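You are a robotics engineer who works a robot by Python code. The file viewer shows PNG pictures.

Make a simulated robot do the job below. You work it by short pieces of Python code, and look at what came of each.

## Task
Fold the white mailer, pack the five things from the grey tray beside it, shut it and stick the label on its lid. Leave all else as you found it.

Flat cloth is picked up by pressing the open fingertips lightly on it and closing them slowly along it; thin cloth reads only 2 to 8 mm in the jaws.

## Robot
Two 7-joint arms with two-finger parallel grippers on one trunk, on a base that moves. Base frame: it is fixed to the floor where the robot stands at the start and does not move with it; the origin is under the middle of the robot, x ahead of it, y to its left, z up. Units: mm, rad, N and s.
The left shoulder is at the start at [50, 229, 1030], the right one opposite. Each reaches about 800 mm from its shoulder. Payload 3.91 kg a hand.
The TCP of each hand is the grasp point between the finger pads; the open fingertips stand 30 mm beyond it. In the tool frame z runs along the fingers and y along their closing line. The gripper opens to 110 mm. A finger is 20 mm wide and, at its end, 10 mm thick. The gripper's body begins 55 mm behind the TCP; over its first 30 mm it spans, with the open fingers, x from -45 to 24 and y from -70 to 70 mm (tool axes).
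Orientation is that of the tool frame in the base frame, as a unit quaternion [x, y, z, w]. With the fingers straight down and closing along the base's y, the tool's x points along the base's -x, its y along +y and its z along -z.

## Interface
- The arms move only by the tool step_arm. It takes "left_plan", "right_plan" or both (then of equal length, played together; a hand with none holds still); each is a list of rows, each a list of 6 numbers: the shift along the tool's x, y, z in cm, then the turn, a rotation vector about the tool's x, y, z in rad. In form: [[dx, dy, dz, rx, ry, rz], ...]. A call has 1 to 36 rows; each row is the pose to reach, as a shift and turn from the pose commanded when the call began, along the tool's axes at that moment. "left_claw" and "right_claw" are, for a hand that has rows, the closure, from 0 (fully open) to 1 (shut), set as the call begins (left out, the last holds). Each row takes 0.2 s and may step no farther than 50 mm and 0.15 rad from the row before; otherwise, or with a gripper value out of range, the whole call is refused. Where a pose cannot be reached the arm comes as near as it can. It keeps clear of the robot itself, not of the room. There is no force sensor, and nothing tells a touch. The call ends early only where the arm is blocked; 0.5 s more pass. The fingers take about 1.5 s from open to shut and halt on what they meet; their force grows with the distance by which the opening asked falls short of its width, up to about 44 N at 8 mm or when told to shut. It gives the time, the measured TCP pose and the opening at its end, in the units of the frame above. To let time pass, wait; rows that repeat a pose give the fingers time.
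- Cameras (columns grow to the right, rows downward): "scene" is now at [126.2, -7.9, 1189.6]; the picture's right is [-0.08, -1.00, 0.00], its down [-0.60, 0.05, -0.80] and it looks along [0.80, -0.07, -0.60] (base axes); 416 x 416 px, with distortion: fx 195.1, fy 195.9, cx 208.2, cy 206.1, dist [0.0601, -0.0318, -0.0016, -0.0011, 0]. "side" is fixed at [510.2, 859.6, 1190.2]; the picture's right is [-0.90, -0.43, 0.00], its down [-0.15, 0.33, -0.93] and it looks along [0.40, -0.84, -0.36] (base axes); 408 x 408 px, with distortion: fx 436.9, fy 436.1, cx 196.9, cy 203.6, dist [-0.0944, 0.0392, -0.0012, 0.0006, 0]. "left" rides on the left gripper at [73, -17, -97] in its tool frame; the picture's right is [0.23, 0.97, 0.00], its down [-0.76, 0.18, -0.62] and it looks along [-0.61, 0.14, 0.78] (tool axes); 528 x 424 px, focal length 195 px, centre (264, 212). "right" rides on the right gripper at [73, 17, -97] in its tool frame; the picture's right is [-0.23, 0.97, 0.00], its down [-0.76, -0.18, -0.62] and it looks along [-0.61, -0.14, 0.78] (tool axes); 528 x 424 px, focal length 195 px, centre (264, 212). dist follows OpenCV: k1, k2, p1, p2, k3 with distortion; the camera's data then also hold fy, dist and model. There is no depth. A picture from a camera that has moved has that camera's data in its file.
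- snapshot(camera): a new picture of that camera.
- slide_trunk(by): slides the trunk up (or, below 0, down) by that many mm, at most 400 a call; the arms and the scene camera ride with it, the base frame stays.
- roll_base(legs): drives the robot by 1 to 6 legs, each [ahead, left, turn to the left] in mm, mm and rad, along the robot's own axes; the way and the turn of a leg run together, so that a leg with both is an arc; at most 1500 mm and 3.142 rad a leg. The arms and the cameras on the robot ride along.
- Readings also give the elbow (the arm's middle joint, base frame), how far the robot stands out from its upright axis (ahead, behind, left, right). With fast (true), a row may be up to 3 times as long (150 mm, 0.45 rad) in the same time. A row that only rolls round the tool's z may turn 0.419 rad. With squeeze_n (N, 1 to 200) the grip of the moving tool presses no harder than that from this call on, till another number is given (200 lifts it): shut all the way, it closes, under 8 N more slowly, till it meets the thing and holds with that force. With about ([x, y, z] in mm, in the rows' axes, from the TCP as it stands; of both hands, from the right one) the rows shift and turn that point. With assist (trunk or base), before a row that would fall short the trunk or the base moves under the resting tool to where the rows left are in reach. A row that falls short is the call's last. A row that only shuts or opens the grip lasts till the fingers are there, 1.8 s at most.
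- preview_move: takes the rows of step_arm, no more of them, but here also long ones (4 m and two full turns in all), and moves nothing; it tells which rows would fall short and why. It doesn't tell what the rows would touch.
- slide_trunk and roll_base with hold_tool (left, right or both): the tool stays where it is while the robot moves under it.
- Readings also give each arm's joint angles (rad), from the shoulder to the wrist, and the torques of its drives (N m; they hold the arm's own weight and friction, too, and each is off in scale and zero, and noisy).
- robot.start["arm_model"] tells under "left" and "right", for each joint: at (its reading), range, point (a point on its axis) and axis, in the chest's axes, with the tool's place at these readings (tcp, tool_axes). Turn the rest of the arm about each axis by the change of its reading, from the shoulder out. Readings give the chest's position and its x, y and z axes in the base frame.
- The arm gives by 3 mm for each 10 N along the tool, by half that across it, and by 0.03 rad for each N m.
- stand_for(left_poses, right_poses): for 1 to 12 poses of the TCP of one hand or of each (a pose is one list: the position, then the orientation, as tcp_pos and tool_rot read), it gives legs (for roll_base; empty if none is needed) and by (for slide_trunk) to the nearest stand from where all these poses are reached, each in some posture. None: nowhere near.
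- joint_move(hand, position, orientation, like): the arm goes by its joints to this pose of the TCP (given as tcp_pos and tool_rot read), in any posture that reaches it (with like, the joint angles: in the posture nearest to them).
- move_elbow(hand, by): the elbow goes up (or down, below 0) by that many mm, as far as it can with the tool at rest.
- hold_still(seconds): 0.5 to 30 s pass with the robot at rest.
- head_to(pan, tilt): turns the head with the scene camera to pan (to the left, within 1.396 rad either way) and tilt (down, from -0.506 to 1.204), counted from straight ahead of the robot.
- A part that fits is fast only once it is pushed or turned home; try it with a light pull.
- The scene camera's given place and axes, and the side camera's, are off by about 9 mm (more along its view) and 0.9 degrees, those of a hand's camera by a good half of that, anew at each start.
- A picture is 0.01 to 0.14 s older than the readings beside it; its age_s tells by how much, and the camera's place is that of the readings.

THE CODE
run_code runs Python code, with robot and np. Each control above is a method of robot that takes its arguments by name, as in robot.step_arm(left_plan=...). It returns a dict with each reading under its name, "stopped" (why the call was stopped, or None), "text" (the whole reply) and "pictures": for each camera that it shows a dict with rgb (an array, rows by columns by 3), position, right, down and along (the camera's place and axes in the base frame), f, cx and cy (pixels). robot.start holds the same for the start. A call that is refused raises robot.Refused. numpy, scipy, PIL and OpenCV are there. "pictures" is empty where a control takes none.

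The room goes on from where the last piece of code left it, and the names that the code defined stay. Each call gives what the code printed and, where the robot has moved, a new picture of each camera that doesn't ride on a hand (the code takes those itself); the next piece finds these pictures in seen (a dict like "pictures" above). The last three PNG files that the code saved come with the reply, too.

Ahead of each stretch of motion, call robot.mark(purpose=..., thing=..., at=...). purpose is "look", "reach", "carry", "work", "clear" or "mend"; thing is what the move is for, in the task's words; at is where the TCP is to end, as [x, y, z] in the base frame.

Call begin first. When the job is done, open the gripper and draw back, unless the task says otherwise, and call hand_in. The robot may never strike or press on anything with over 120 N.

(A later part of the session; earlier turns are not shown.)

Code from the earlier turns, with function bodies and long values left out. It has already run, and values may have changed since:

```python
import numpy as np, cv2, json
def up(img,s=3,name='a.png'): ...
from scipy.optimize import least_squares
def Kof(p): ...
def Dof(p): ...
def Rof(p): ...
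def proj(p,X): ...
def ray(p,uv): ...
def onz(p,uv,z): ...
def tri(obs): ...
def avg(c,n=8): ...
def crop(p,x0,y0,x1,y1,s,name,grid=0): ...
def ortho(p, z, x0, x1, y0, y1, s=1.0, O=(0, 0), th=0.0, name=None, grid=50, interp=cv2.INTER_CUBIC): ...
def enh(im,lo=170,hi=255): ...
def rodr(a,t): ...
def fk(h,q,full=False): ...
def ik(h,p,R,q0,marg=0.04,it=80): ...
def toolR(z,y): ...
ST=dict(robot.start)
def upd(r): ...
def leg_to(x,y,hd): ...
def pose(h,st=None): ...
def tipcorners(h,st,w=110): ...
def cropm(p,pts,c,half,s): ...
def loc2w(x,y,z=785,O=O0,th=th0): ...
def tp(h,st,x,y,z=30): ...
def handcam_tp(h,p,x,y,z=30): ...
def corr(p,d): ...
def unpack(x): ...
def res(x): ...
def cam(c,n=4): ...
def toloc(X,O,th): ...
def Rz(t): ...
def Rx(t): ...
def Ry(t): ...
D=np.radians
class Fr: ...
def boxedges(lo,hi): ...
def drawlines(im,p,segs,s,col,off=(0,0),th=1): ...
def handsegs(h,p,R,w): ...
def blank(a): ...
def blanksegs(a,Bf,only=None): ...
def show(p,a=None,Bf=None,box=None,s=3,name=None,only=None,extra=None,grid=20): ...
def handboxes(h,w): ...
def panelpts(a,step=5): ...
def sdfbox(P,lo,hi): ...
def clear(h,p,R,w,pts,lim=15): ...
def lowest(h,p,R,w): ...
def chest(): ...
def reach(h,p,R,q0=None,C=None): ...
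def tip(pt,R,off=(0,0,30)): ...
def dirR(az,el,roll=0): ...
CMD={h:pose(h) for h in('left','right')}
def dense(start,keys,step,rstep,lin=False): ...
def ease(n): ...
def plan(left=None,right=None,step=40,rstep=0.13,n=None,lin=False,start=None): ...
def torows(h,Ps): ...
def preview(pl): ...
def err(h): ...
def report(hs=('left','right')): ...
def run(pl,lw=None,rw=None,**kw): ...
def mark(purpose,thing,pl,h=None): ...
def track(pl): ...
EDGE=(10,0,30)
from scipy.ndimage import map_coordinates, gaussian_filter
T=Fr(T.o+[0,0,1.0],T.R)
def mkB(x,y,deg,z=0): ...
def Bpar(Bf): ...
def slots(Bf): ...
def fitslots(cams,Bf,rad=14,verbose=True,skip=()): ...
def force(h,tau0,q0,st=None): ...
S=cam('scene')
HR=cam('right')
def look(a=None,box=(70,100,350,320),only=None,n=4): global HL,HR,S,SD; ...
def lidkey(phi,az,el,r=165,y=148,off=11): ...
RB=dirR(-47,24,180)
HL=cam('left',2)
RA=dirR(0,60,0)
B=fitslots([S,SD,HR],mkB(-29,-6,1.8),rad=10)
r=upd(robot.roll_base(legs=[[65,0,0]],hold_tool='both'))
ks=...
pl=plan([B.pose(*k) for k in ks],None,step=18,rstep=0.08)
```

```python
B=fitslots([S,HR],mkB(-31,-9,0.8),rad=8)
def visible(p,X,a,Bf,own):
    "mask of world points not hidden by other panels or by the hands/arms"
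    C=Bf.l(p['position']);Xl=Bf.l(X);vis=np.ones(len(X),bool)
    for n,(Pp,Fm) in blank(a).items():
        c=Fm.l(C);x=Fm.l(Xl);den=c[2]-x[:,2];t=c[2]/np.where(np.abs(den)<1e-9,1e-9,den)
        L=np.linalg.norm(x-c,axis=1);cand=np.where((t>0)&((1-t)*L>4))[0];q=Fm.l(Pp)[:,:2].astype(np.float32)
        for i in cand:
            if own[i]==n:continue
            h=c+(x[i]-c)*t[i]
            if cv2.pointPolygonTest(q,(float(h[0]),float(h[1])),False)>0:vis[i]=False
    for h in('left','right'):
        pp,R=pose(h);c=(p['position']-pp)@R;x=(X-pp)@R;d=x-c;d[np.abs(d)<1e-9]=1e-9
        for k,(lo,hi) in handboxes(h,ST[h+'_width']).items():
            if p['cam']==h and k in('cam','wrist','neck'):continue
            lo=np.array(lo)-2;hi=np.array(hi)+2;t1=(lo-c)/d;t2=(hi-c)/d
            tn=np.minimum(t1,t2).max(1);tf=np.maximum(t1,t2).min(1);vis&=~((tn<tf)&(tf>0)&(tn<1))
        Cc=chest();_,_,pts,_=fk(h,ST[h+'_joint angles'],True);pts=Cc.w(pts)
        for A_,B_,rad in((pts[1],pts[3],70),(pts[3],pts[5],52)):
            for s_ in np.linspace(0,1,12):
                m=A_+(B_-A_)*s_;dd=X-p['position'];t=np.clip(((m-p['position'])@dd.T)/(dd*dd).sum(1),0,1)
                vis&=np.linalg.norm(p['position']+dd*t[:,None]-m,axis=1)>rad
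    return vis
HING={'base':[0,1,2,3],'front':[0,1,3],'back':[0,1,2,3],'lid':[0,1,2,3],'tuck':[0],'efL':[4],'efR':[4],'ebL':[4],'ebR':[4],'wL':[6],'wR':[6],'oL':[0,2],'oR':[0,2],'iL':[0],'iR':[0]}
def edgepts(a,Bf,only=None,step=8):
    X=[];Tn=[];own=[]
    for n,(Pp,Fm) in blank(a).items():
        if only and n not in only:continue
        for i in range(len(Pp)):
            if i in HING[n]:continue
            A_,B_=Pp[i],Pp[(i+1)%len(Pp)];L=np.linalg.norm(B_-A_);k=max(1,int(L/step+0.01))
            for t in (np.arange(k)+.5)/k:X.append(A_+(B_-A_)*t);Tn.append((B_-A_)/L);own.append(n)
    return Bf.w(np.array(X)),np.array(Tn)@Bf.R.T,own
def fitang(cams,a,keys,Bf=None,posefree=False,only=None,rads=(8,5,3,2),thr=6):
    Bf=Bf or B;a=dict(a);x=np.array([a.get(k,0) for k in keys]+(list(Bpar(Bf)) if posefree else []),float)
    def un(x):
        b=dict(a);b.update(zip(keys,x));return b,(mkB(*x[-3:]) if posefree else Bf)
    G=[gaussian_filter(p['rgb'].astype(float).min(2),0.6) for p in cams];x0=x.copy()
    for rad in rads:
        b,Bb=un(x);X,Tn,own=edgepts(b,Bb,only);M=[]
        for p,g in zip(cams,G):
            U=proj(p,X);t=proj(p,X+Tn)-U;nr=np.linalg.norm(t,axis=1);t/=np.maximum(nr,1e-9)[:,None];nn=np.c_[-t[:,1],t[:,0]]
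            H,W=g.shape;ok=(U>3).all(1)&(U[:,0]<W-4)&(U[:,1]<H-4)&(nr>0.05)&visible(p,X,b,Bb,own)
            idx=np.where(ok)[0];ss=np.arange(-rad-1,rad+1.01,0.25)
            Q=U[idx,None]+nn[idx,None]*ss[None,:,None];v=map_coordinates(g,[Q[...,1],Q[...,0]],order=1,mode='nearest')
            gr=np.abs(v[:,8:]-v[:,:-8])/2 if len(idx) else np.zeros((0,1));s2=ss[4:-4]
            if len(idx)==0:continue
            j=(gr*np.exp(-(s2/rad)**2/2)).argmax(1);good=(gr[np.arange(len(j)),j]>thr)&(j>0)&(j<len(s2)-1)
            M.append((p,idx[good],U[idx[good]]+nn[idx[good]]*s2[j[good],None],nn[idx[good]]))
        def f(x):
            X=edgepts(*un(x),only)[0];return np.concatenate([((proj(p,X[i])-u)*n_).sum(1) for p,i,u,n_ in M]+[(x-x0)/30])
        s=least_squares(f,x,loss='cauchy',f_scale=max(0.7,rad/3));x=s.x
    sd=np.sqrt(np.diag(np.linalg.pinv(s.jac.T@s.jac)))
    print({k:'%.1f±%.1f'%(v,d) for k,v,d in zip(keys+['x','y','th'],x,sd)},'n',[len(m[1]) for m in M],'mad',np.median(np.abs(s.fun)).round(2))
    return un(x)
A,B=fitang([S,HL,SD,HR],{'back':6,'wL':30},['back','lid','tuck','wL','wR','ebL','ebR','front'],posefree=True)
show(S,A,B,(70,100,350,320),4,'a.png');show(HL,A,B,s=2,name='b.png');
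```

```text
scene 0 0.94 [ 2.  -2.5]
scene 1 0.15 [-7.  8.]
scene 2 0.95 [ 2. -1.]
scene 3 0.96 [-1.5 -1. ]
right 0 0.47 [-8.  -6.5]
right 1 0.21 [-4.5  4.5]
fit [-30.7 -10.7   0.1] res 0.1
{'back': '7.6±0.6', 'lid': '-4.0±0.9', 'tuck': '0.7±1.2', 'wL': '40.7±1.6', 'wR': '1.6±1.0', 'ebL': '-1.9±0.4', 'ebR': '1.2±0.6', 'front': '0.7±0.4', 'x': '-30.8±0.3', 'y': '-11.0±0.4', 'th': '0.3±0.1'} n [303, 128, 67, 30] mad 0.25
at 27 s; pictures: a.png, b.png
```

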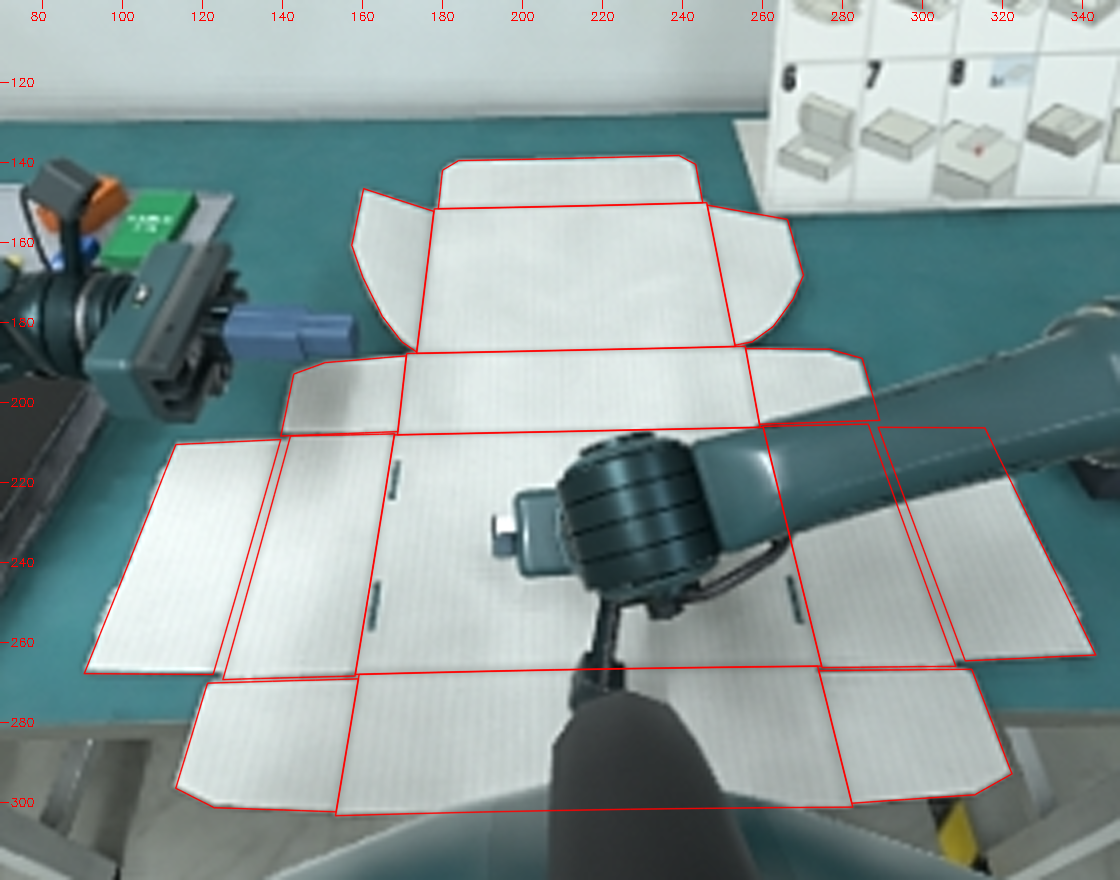

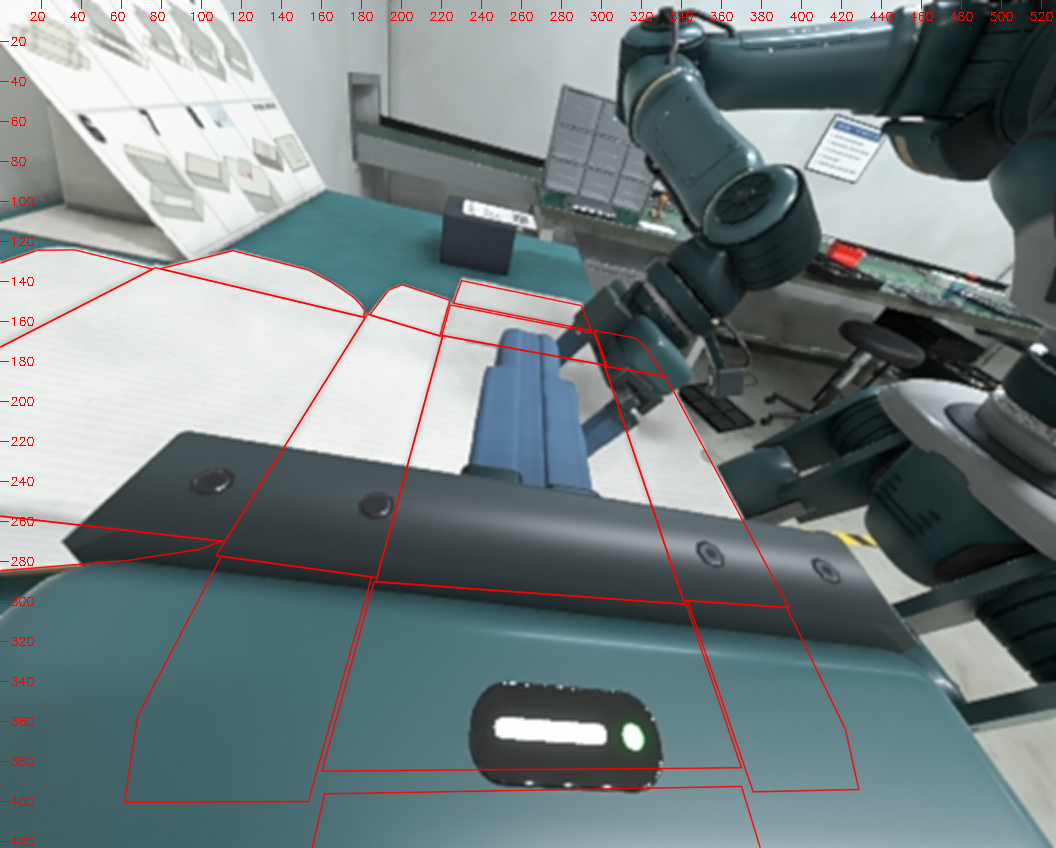

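```python
def wingkey(a,al,yaw,r=284,d=6,side=1):
    "hand astride the wing (bent by al), tip d mm short of the wing crease; box frame"
    Fl=blank(a)['lid'][1];Rw=Rx(D(side*al))
    R=Rw@dirR(side*(-90+yaw),0,-90*side)
    c=np.array([r,side*137,-1])+Rw@np.array([0,side*6,0])-R[:,2]*(d-6)
    return Fl.pose(*tip(c,R))
def chk(h,k,w,a,lim=6,skip=()):
    pts={n:v for n,v in panelpts(a).items() if n not in skip}
    return min(lowest(h,*k,w).items(),key=lambda t:t[1]),clear(h,*k,w,pts,lim)[:4]
q=None
for d in(110,80,40,8):
    k=wingkey(A,41,25,d=d);q,e=reach('left',*B.pose(*k),q0=q);print(d,(k[0]+30*k[1][:,2]).round(),q.round(2),round(e,3),chk('left',k,20,A))
SEQ=[(14,-3,41,25),(25,0,35,24),(40,1,24,20),(55,2,14,14),(72,2,6,8),(90,2,1,4),(112,2,0,0)]
for phi,lam,al,yaw in SEQ:
    a={'back':phi,'lid':lam,'wL':al};k=wingkey(a,al,yaw,d=8);q,e=reach('left',*B.pose(*k),q0=q);print(phi,(k[0]+30*k[1][:,2]).round(),q.round(2),round(e,3),chk('left',k,5,a,10,('wL',)))
print(chk('right',(B.l(CMD['right'][0]),B.R.T@CMD['right'][1]),110,{'back':112,'lid':6},40,('base',)))
```

```text
110 [235. 213.  79.] [ 0.89  0.62 -0.7   1.08  1.66 -1.    0.16] 0.0 (('f+', 60.8), [])
80 [249. 192.  62.] [ 0.91  0.54 -0.72  0.98  1.64 -0.97  0.12] 0.0 (('f+', 43.8), [])
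40 [267. 165.  39.] [ 0.95  0.42 -0.73  0.8   1.64 -0.94  0.03] 0.001 (('f+', 21.1), [])
8 [282. 143.  21.] [ 1.    0.3  -0.72  0.6   1.65 -0.92 -0.08] 0.0 (('f+', 2.9), [])
14 [278. 143.  43.] [ 0.92  0.38 -0.71  0.83  1.63 -0.82 -0.06] 0.0 (('f+', 29.7), [(3.4, 'lid', 'f-'), (4.4, 'lid', 'f+')])
25 [264. 143.  81.] [ 0.78  0.43 -0.57  1.01  1.77 -0.76 -0.3 ] 0.0 (('rail', 52.3), [(3.6, 'lid', 'f-'), (4.6, 'lid', 'f+')])
40 [238. 144. 121.] [ 0.7   0.4  -0.39  1.01  2.01 -0.94 -0.71] 0.0 (('cam', 56.3), [(4.4, 'lid', 'f-'), (5.3, 'lid', 'f+')])
55 [201. 145. 154.] [ 0.71  0.39 -0.31  0.97  2.13 -1.21 -0.99] 0.0 (('cam', 57.3), [(5.5, 'lid', 'f-'), (6.3, 'lid', 'f+')])
72 [153. 145. 177.] [ 0.69  0.42 -0.28  1.04  2.17 -1.4  -1.21] 0.0 (('cam', 65.5), [(6.7, 'lid', 'f-'), (7.4, 'lid', 'f+')])
90 [ 96. 145. 185.] [ 0.59  0.48 -0.24  1.26  2.16 -1.47 -1.42] 0.0 (('cam', 74.7), [(7.4, 'lid', 'f-'), (8.1, 'lid', 'f+')])
112 [ 27. 145. 171.] [ 0.35  0.54 -0.15  1.58  2.12 -1.43 -1.71] 0.001 (('cam', 66.0), [(8.1, 'lid', 'f-'), (8.7, 'lid', 'f+')])
(('f+', -7.5), [])
at 27 s; pictures: none, as the robot has not moved
```

```python
k1=wingkey(A,41,25,d=98)
pl=plan([B.pose(*k1)],None);track(pl)
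print([chk('left',(B.l(p),B.R.T@R),20,A,12)[1] for p,R in pl['left']])
mark('mend','wing of the lid',pl);run(pl,lw=22)
look(A,box=(70,100,350,320))
A,_=fitang([S,HL,SD],A,['back','lid','wL'],only=['lid','wL','tuck','ebL','wR'],rads=(4,3,2))
```

```text
left own ik end [ 0.9   0.59 -0.73  1.04  1.67 -0.98  0.14] bad []
[[], [], [], [], [], [], [], [], [], [], [], [], [], [], [], []]
>> ["left joints allow a turn about the tool's z of: [3.142, -2.793]"]
left tip(B) [238.9 205.8  71.2] err [-1.8  1.2 -1.1] [ 0.005 -0.    -0.001] w 21.9 q [ 0.9   0.6  -0.72  1.04  1.66 -0.98  0.14] elb [-159.  403.  196.]
{'back': '6.2±0.4', 'lid': '-2.2±0.5', 'wL': '40.3±0.4'} n [136, 57] mad 0.24
at 31 s; pictures: scene, side, a.png, hands.png, side.png
```

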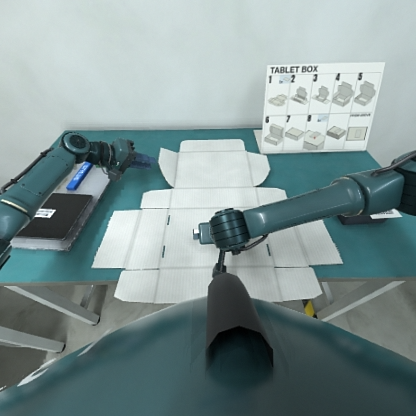

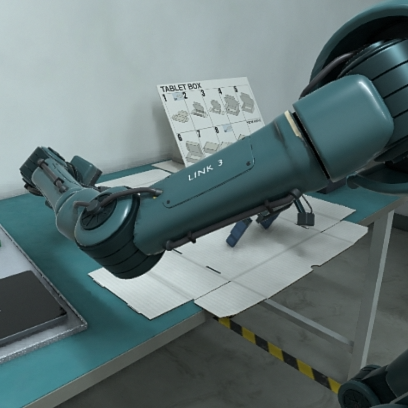

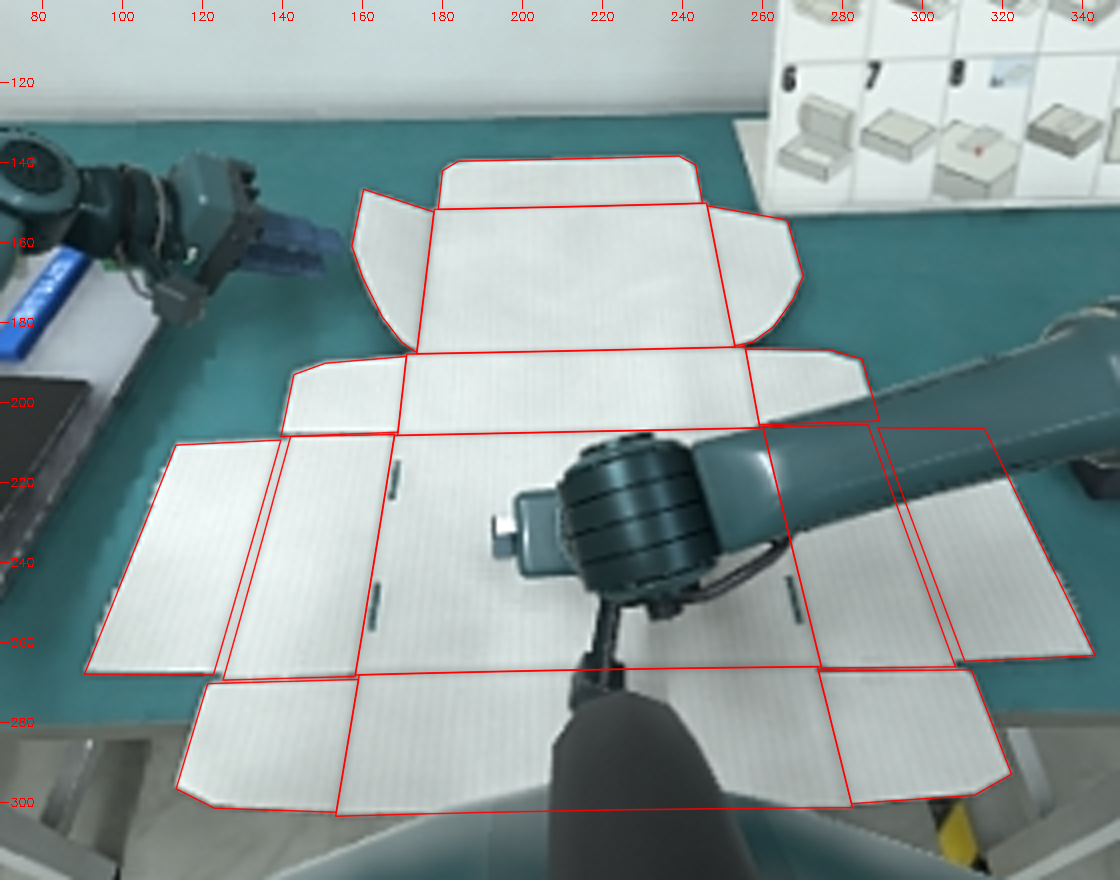

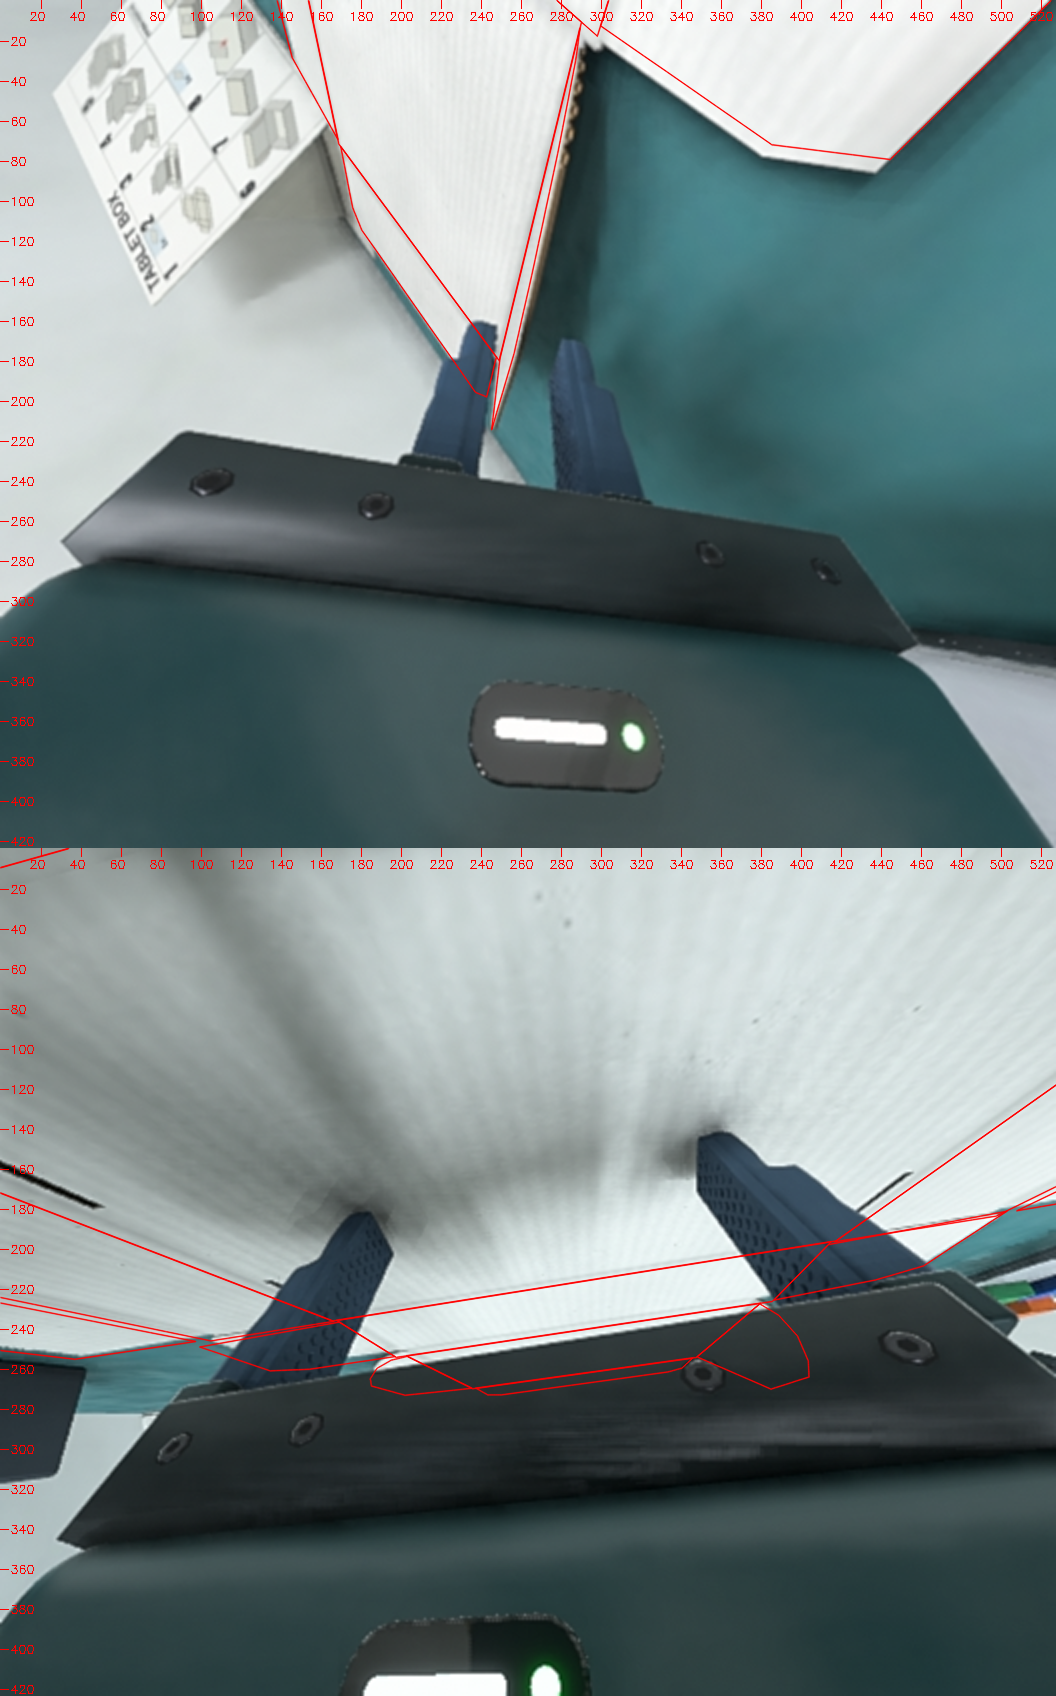

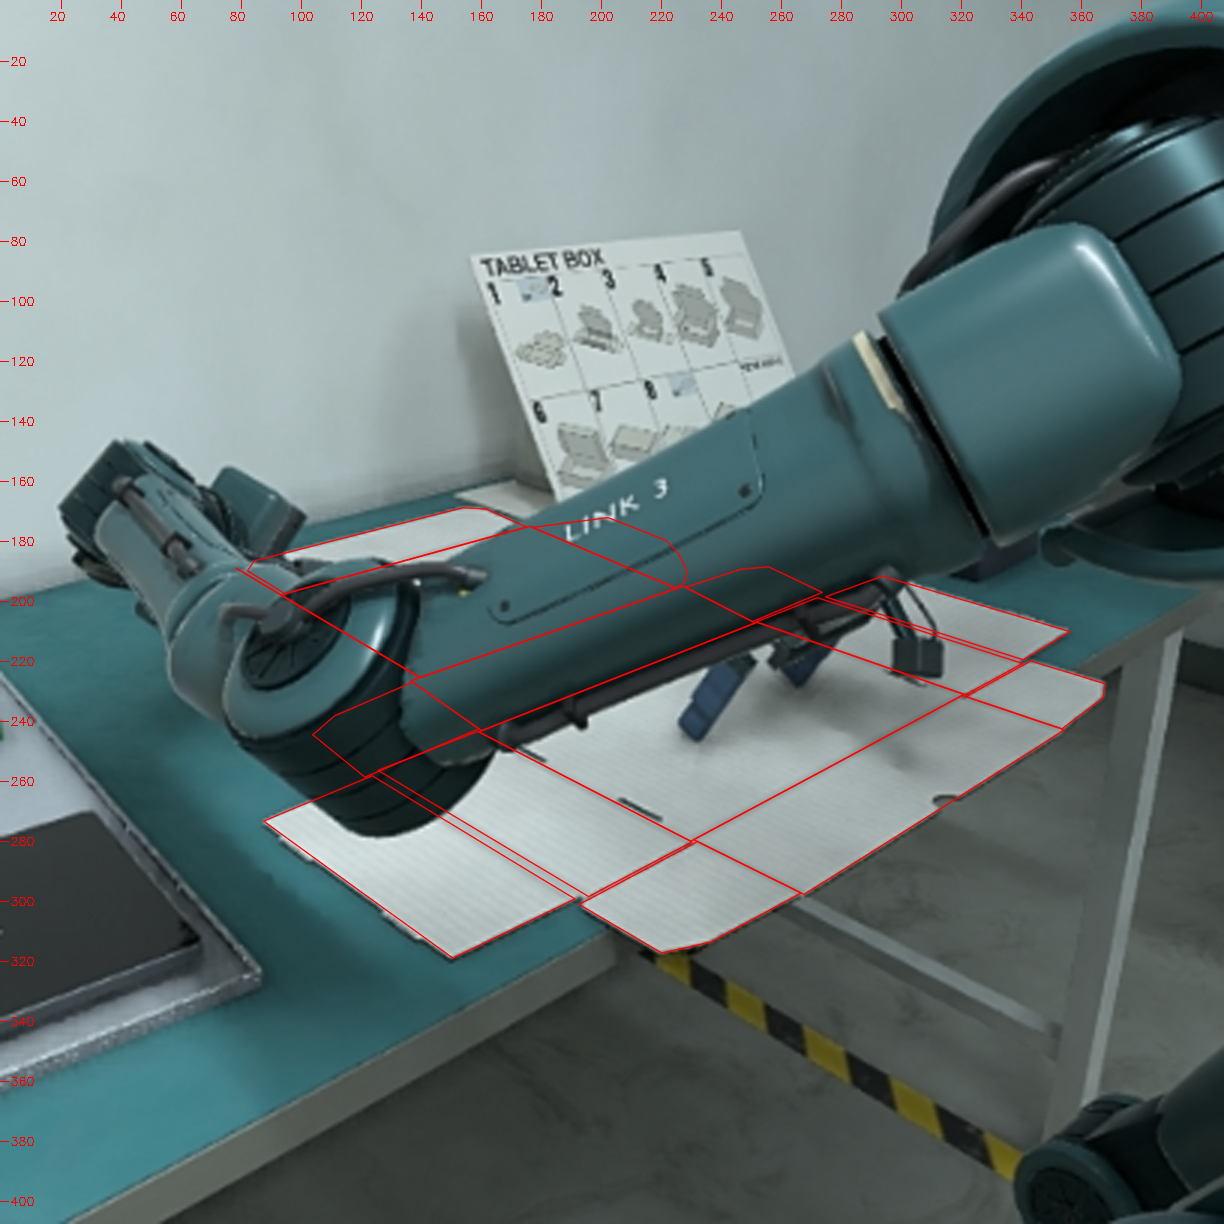

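```python
def resync(h,off): CMD[h]=(CMD[h][0]+T.R@np.array(off,float),CMD[h][1])
resync('left',[-1.7,1.1,-1.3])
pl=plan([B.pose(*wingkey(A,41,25,d=11))],None,step=22)
mark('mend','wing of the lid',pl);run(pl)
SEQ=[(13,-2,41,25),(25,0,35,24),(40,1,24,20),(55,2,14,14),(72,2,6,8),(90,2,1,4),(112,2,0,0)]
KS=[B.pose(*wingkey({'back':phi,'lid':lam},al,yaw,d=9)) for phi,lam,al,yaw in SEQ]
pl=plan([KS[0]+(5,)]+KS[1:4],None,step=18,rstep=0.09)
mark('work','back wall and lid of the white mailer',pl);run(pl,lw=5)
A={'back':55,'lid':2,'wL':14}
look(A,box=(40,60,380,320))
A,B=fitang([S,SD,HR],A,['back','lid','wL','tuck','wR'],posefree=True)
```

```text
>> ["left joints allow a turn about the tool's z of: [2.793, -3.142]"]
left tip(B) [281.8 144.2  22.9] err [ 1.1 -0.7  1.1] [-0.001  0.003 -0.001] w 21.9 q [ 1.    0.31 -0.72  0.61  1.65 -0.92 -0.09] elb [-114.  315.  199.]
>> ["left joints allow a turn about the tool's z of: [2.094, -4.189]"]
left tip(B) [203.4 146.5 153.7] err [2.4 0.8 0.3] [ 0.008 -0.003  0.011] w 4.8 q [ 0.71  0.39 -0.29  0.98  2.1  -1.21 -0.99] elb [-170.  347.  139.]
{'back': '51.8±1.3', 'lid': '6.2±1.9', 'wL': '17.8±1.7', 'tuck': '-0.0±2.0', 'wR': '-0.0±2.3', 'x': '-29.9±0.3', 'y': '-11.5±0.3', 'th': '-0.2±0.1'} n [300, 157, 37] mad 0.28
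at 36 s; pictures: scene, side, a.png, hands.png, side.png
```

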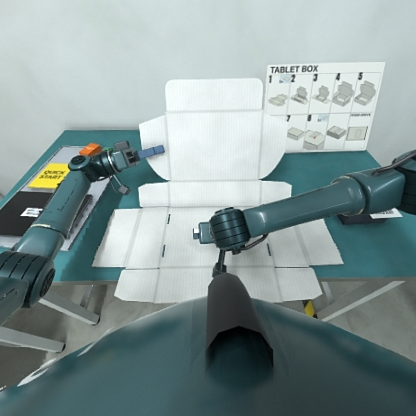

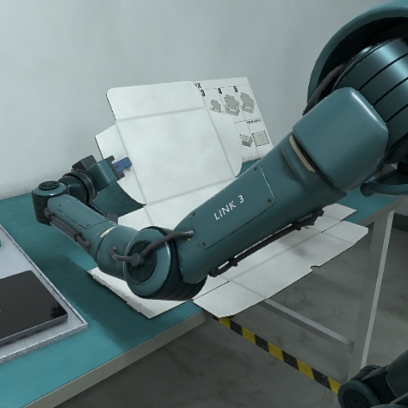

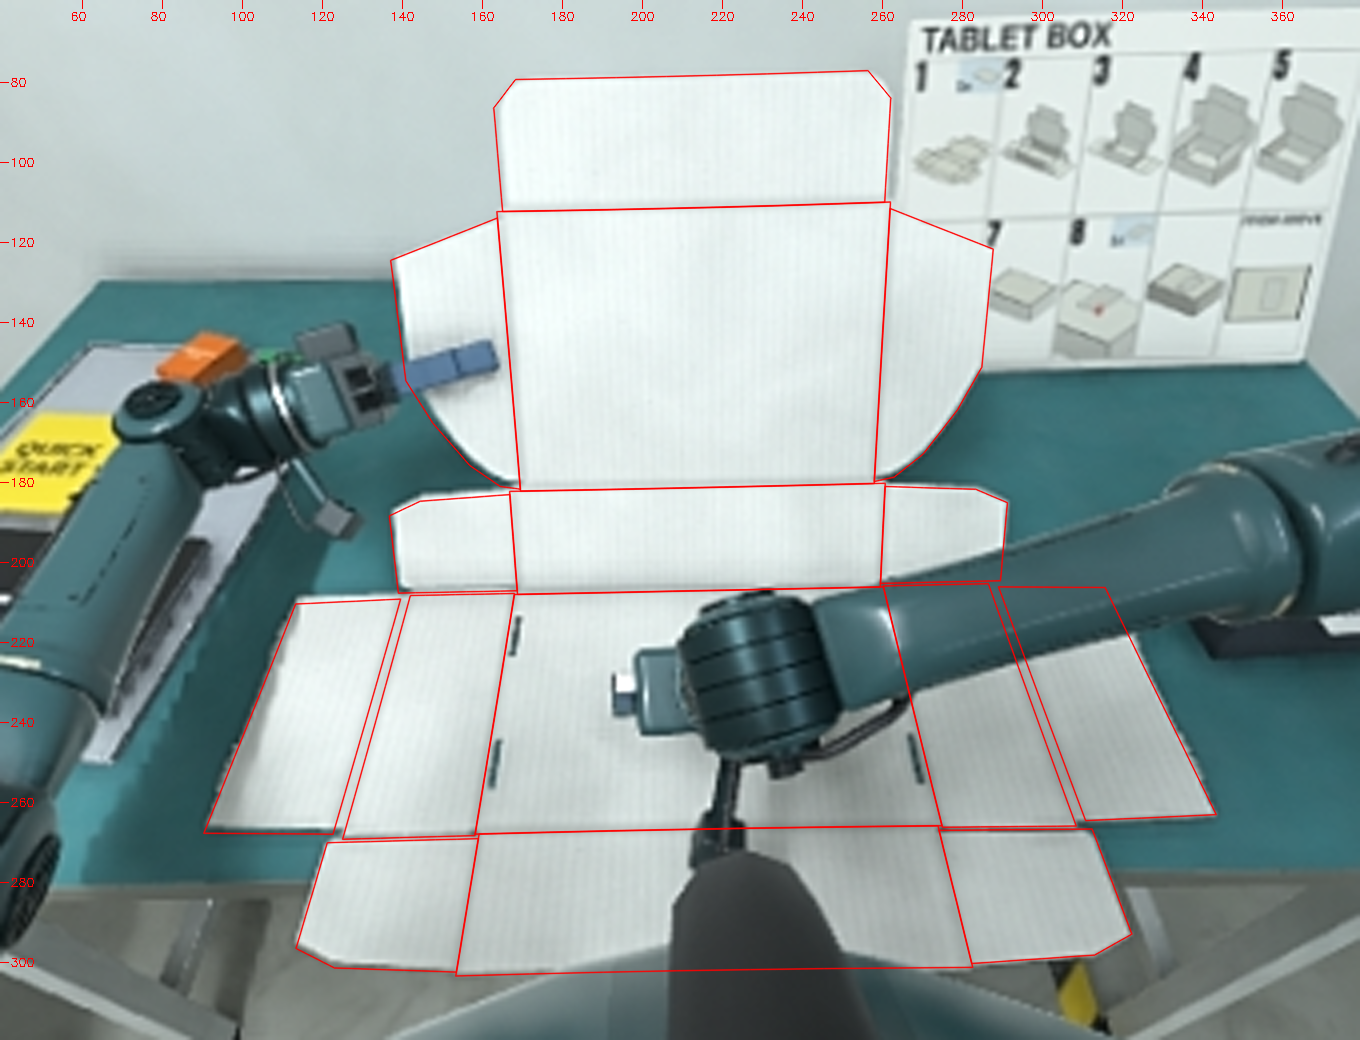

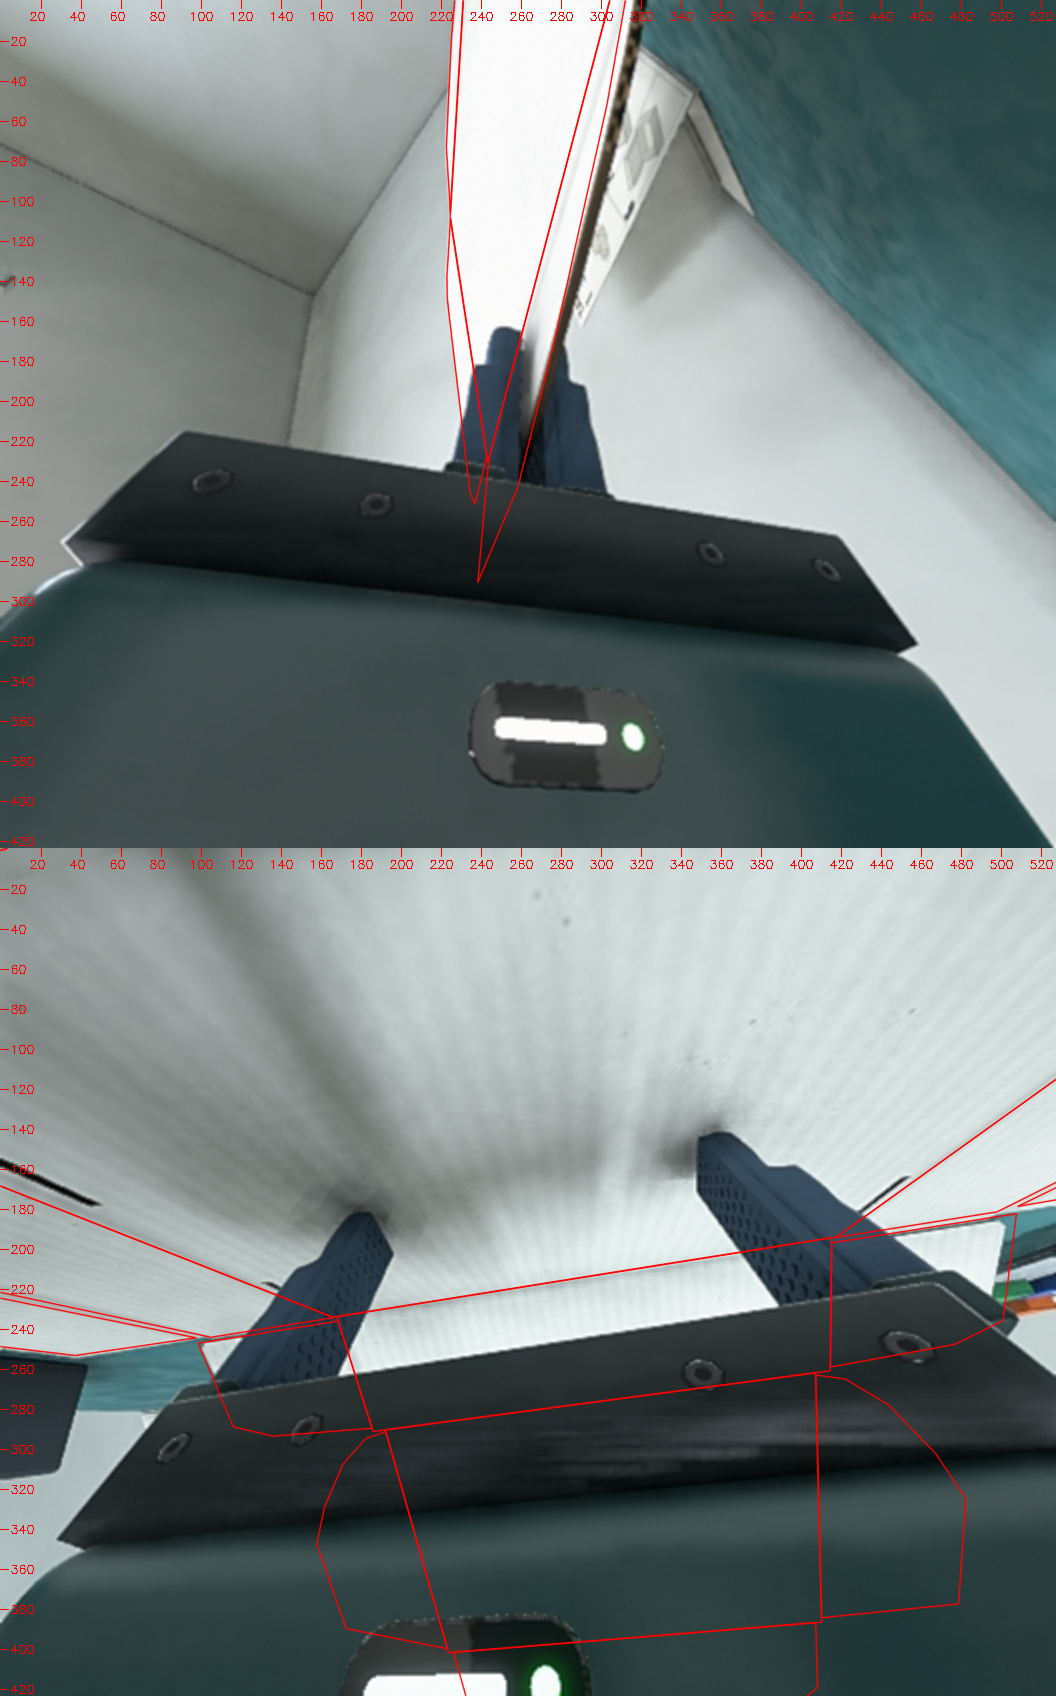

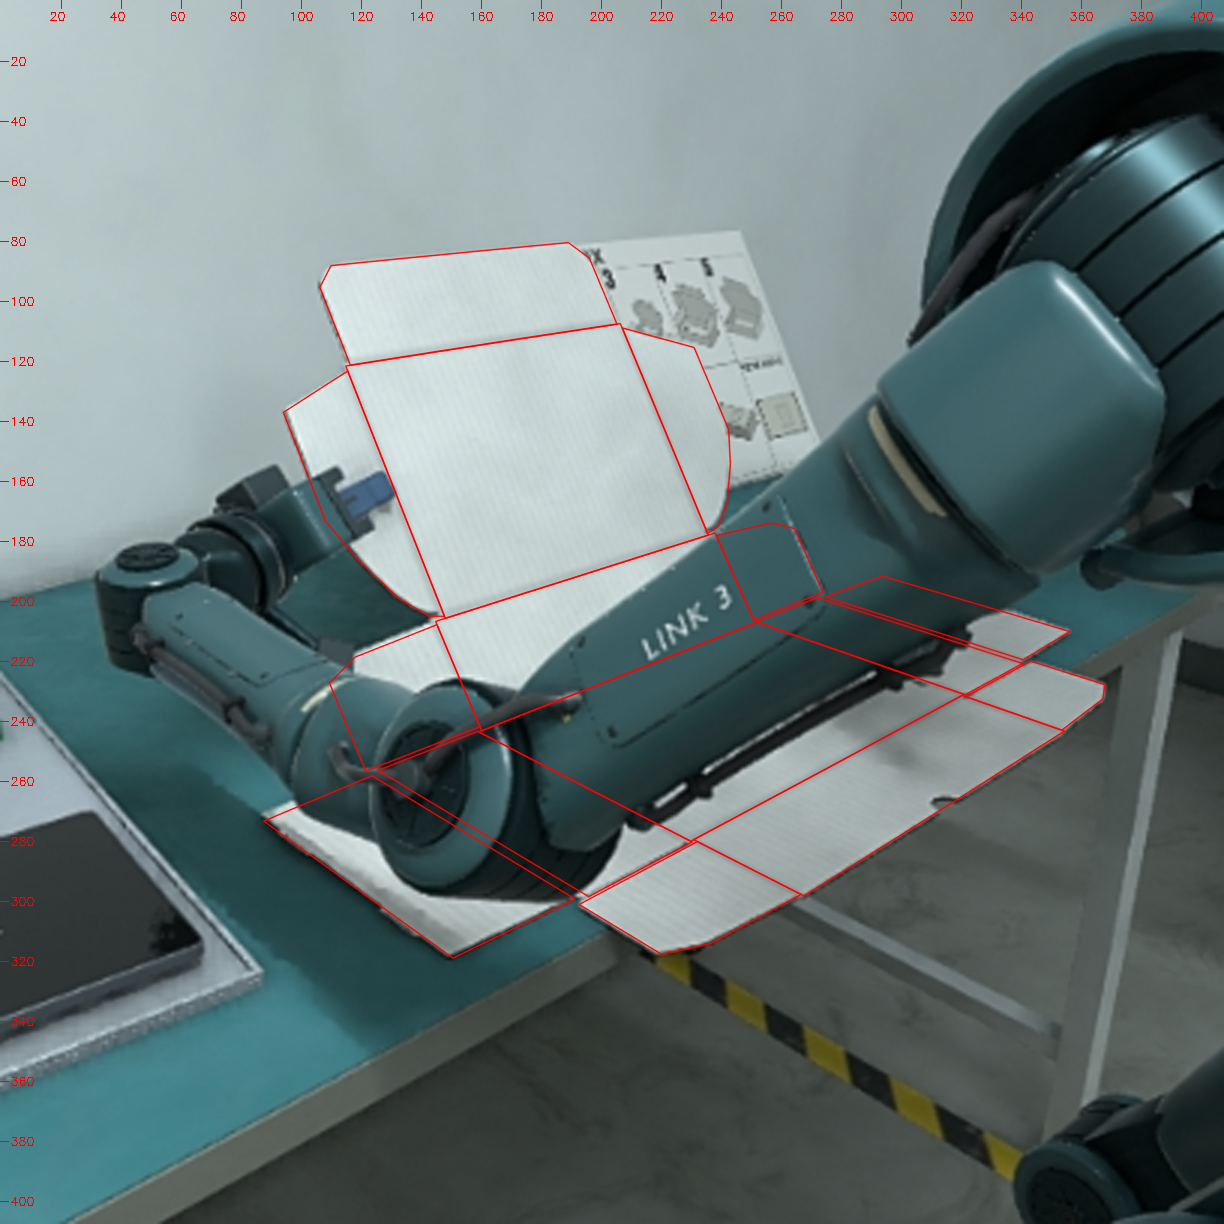

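```python
print(chk('right',(B.l(CMD['right'][0]),B.R.T@CMD['right'][1]),110,{'back':119,'lid':5},40,('base',)))
SEQ=[(72,1,5,8),(90,0,-1,4),(106,0,-3,0),(121,0,-3,0)]
KS=[B.pose(*wingkey({'back':phi,'lid':lam},al,yaw,d=9)) for phi,lam,al,yaw in SEQ]
pl=plan(KS,None,step=22,rstep=0.11);track(pl)
mark('work','back wall and lid of the white mailer',pl);run(pl)
A={'back':118,'lid':4,'wL':0}
look(A,box=(40,60,380,320))
A,B=fitang([S,SD,HR],A,['back','lid','wL','tuck','wR'],posefree=True)
```

```text
(('f+', -7.5), [(26.2, 'tuck', 'wrist'), (29.1, 'lid', 'wrist'), (36.3, 'lid', 'house')])
left own ik end [ 0.31  0.53 -0.11  1.61  2.09 -1.51 -1.83] bad []
>> ["left joints allow a turn about the tool's z of: [1.222, -5.236]"]
left tip(B) [  4.8 146.8 158.5] err [-0.3  0.8 -0.9] [-0.003 -0.004  0.005] w 4.3 q [ 0.3   0.53 -0.12  1.61  2.09 -1.49 -1.83] elb [-279.  389.   98.]
{'back': '117.0±0.6', 'lid': '3.3±0.9', 'wL': '-2.4±1.1', 'tuck': '0.6±0.9', 'wR': '11.3±9.4', 'x': '-35.6±0.3', 'y': '-10.7±0.4', 'th': '1.0±0.1'} n [232, 51, 20] mad 0.3
at 39 s; pictures: scene, side, a.png, hands.png, side.png
```

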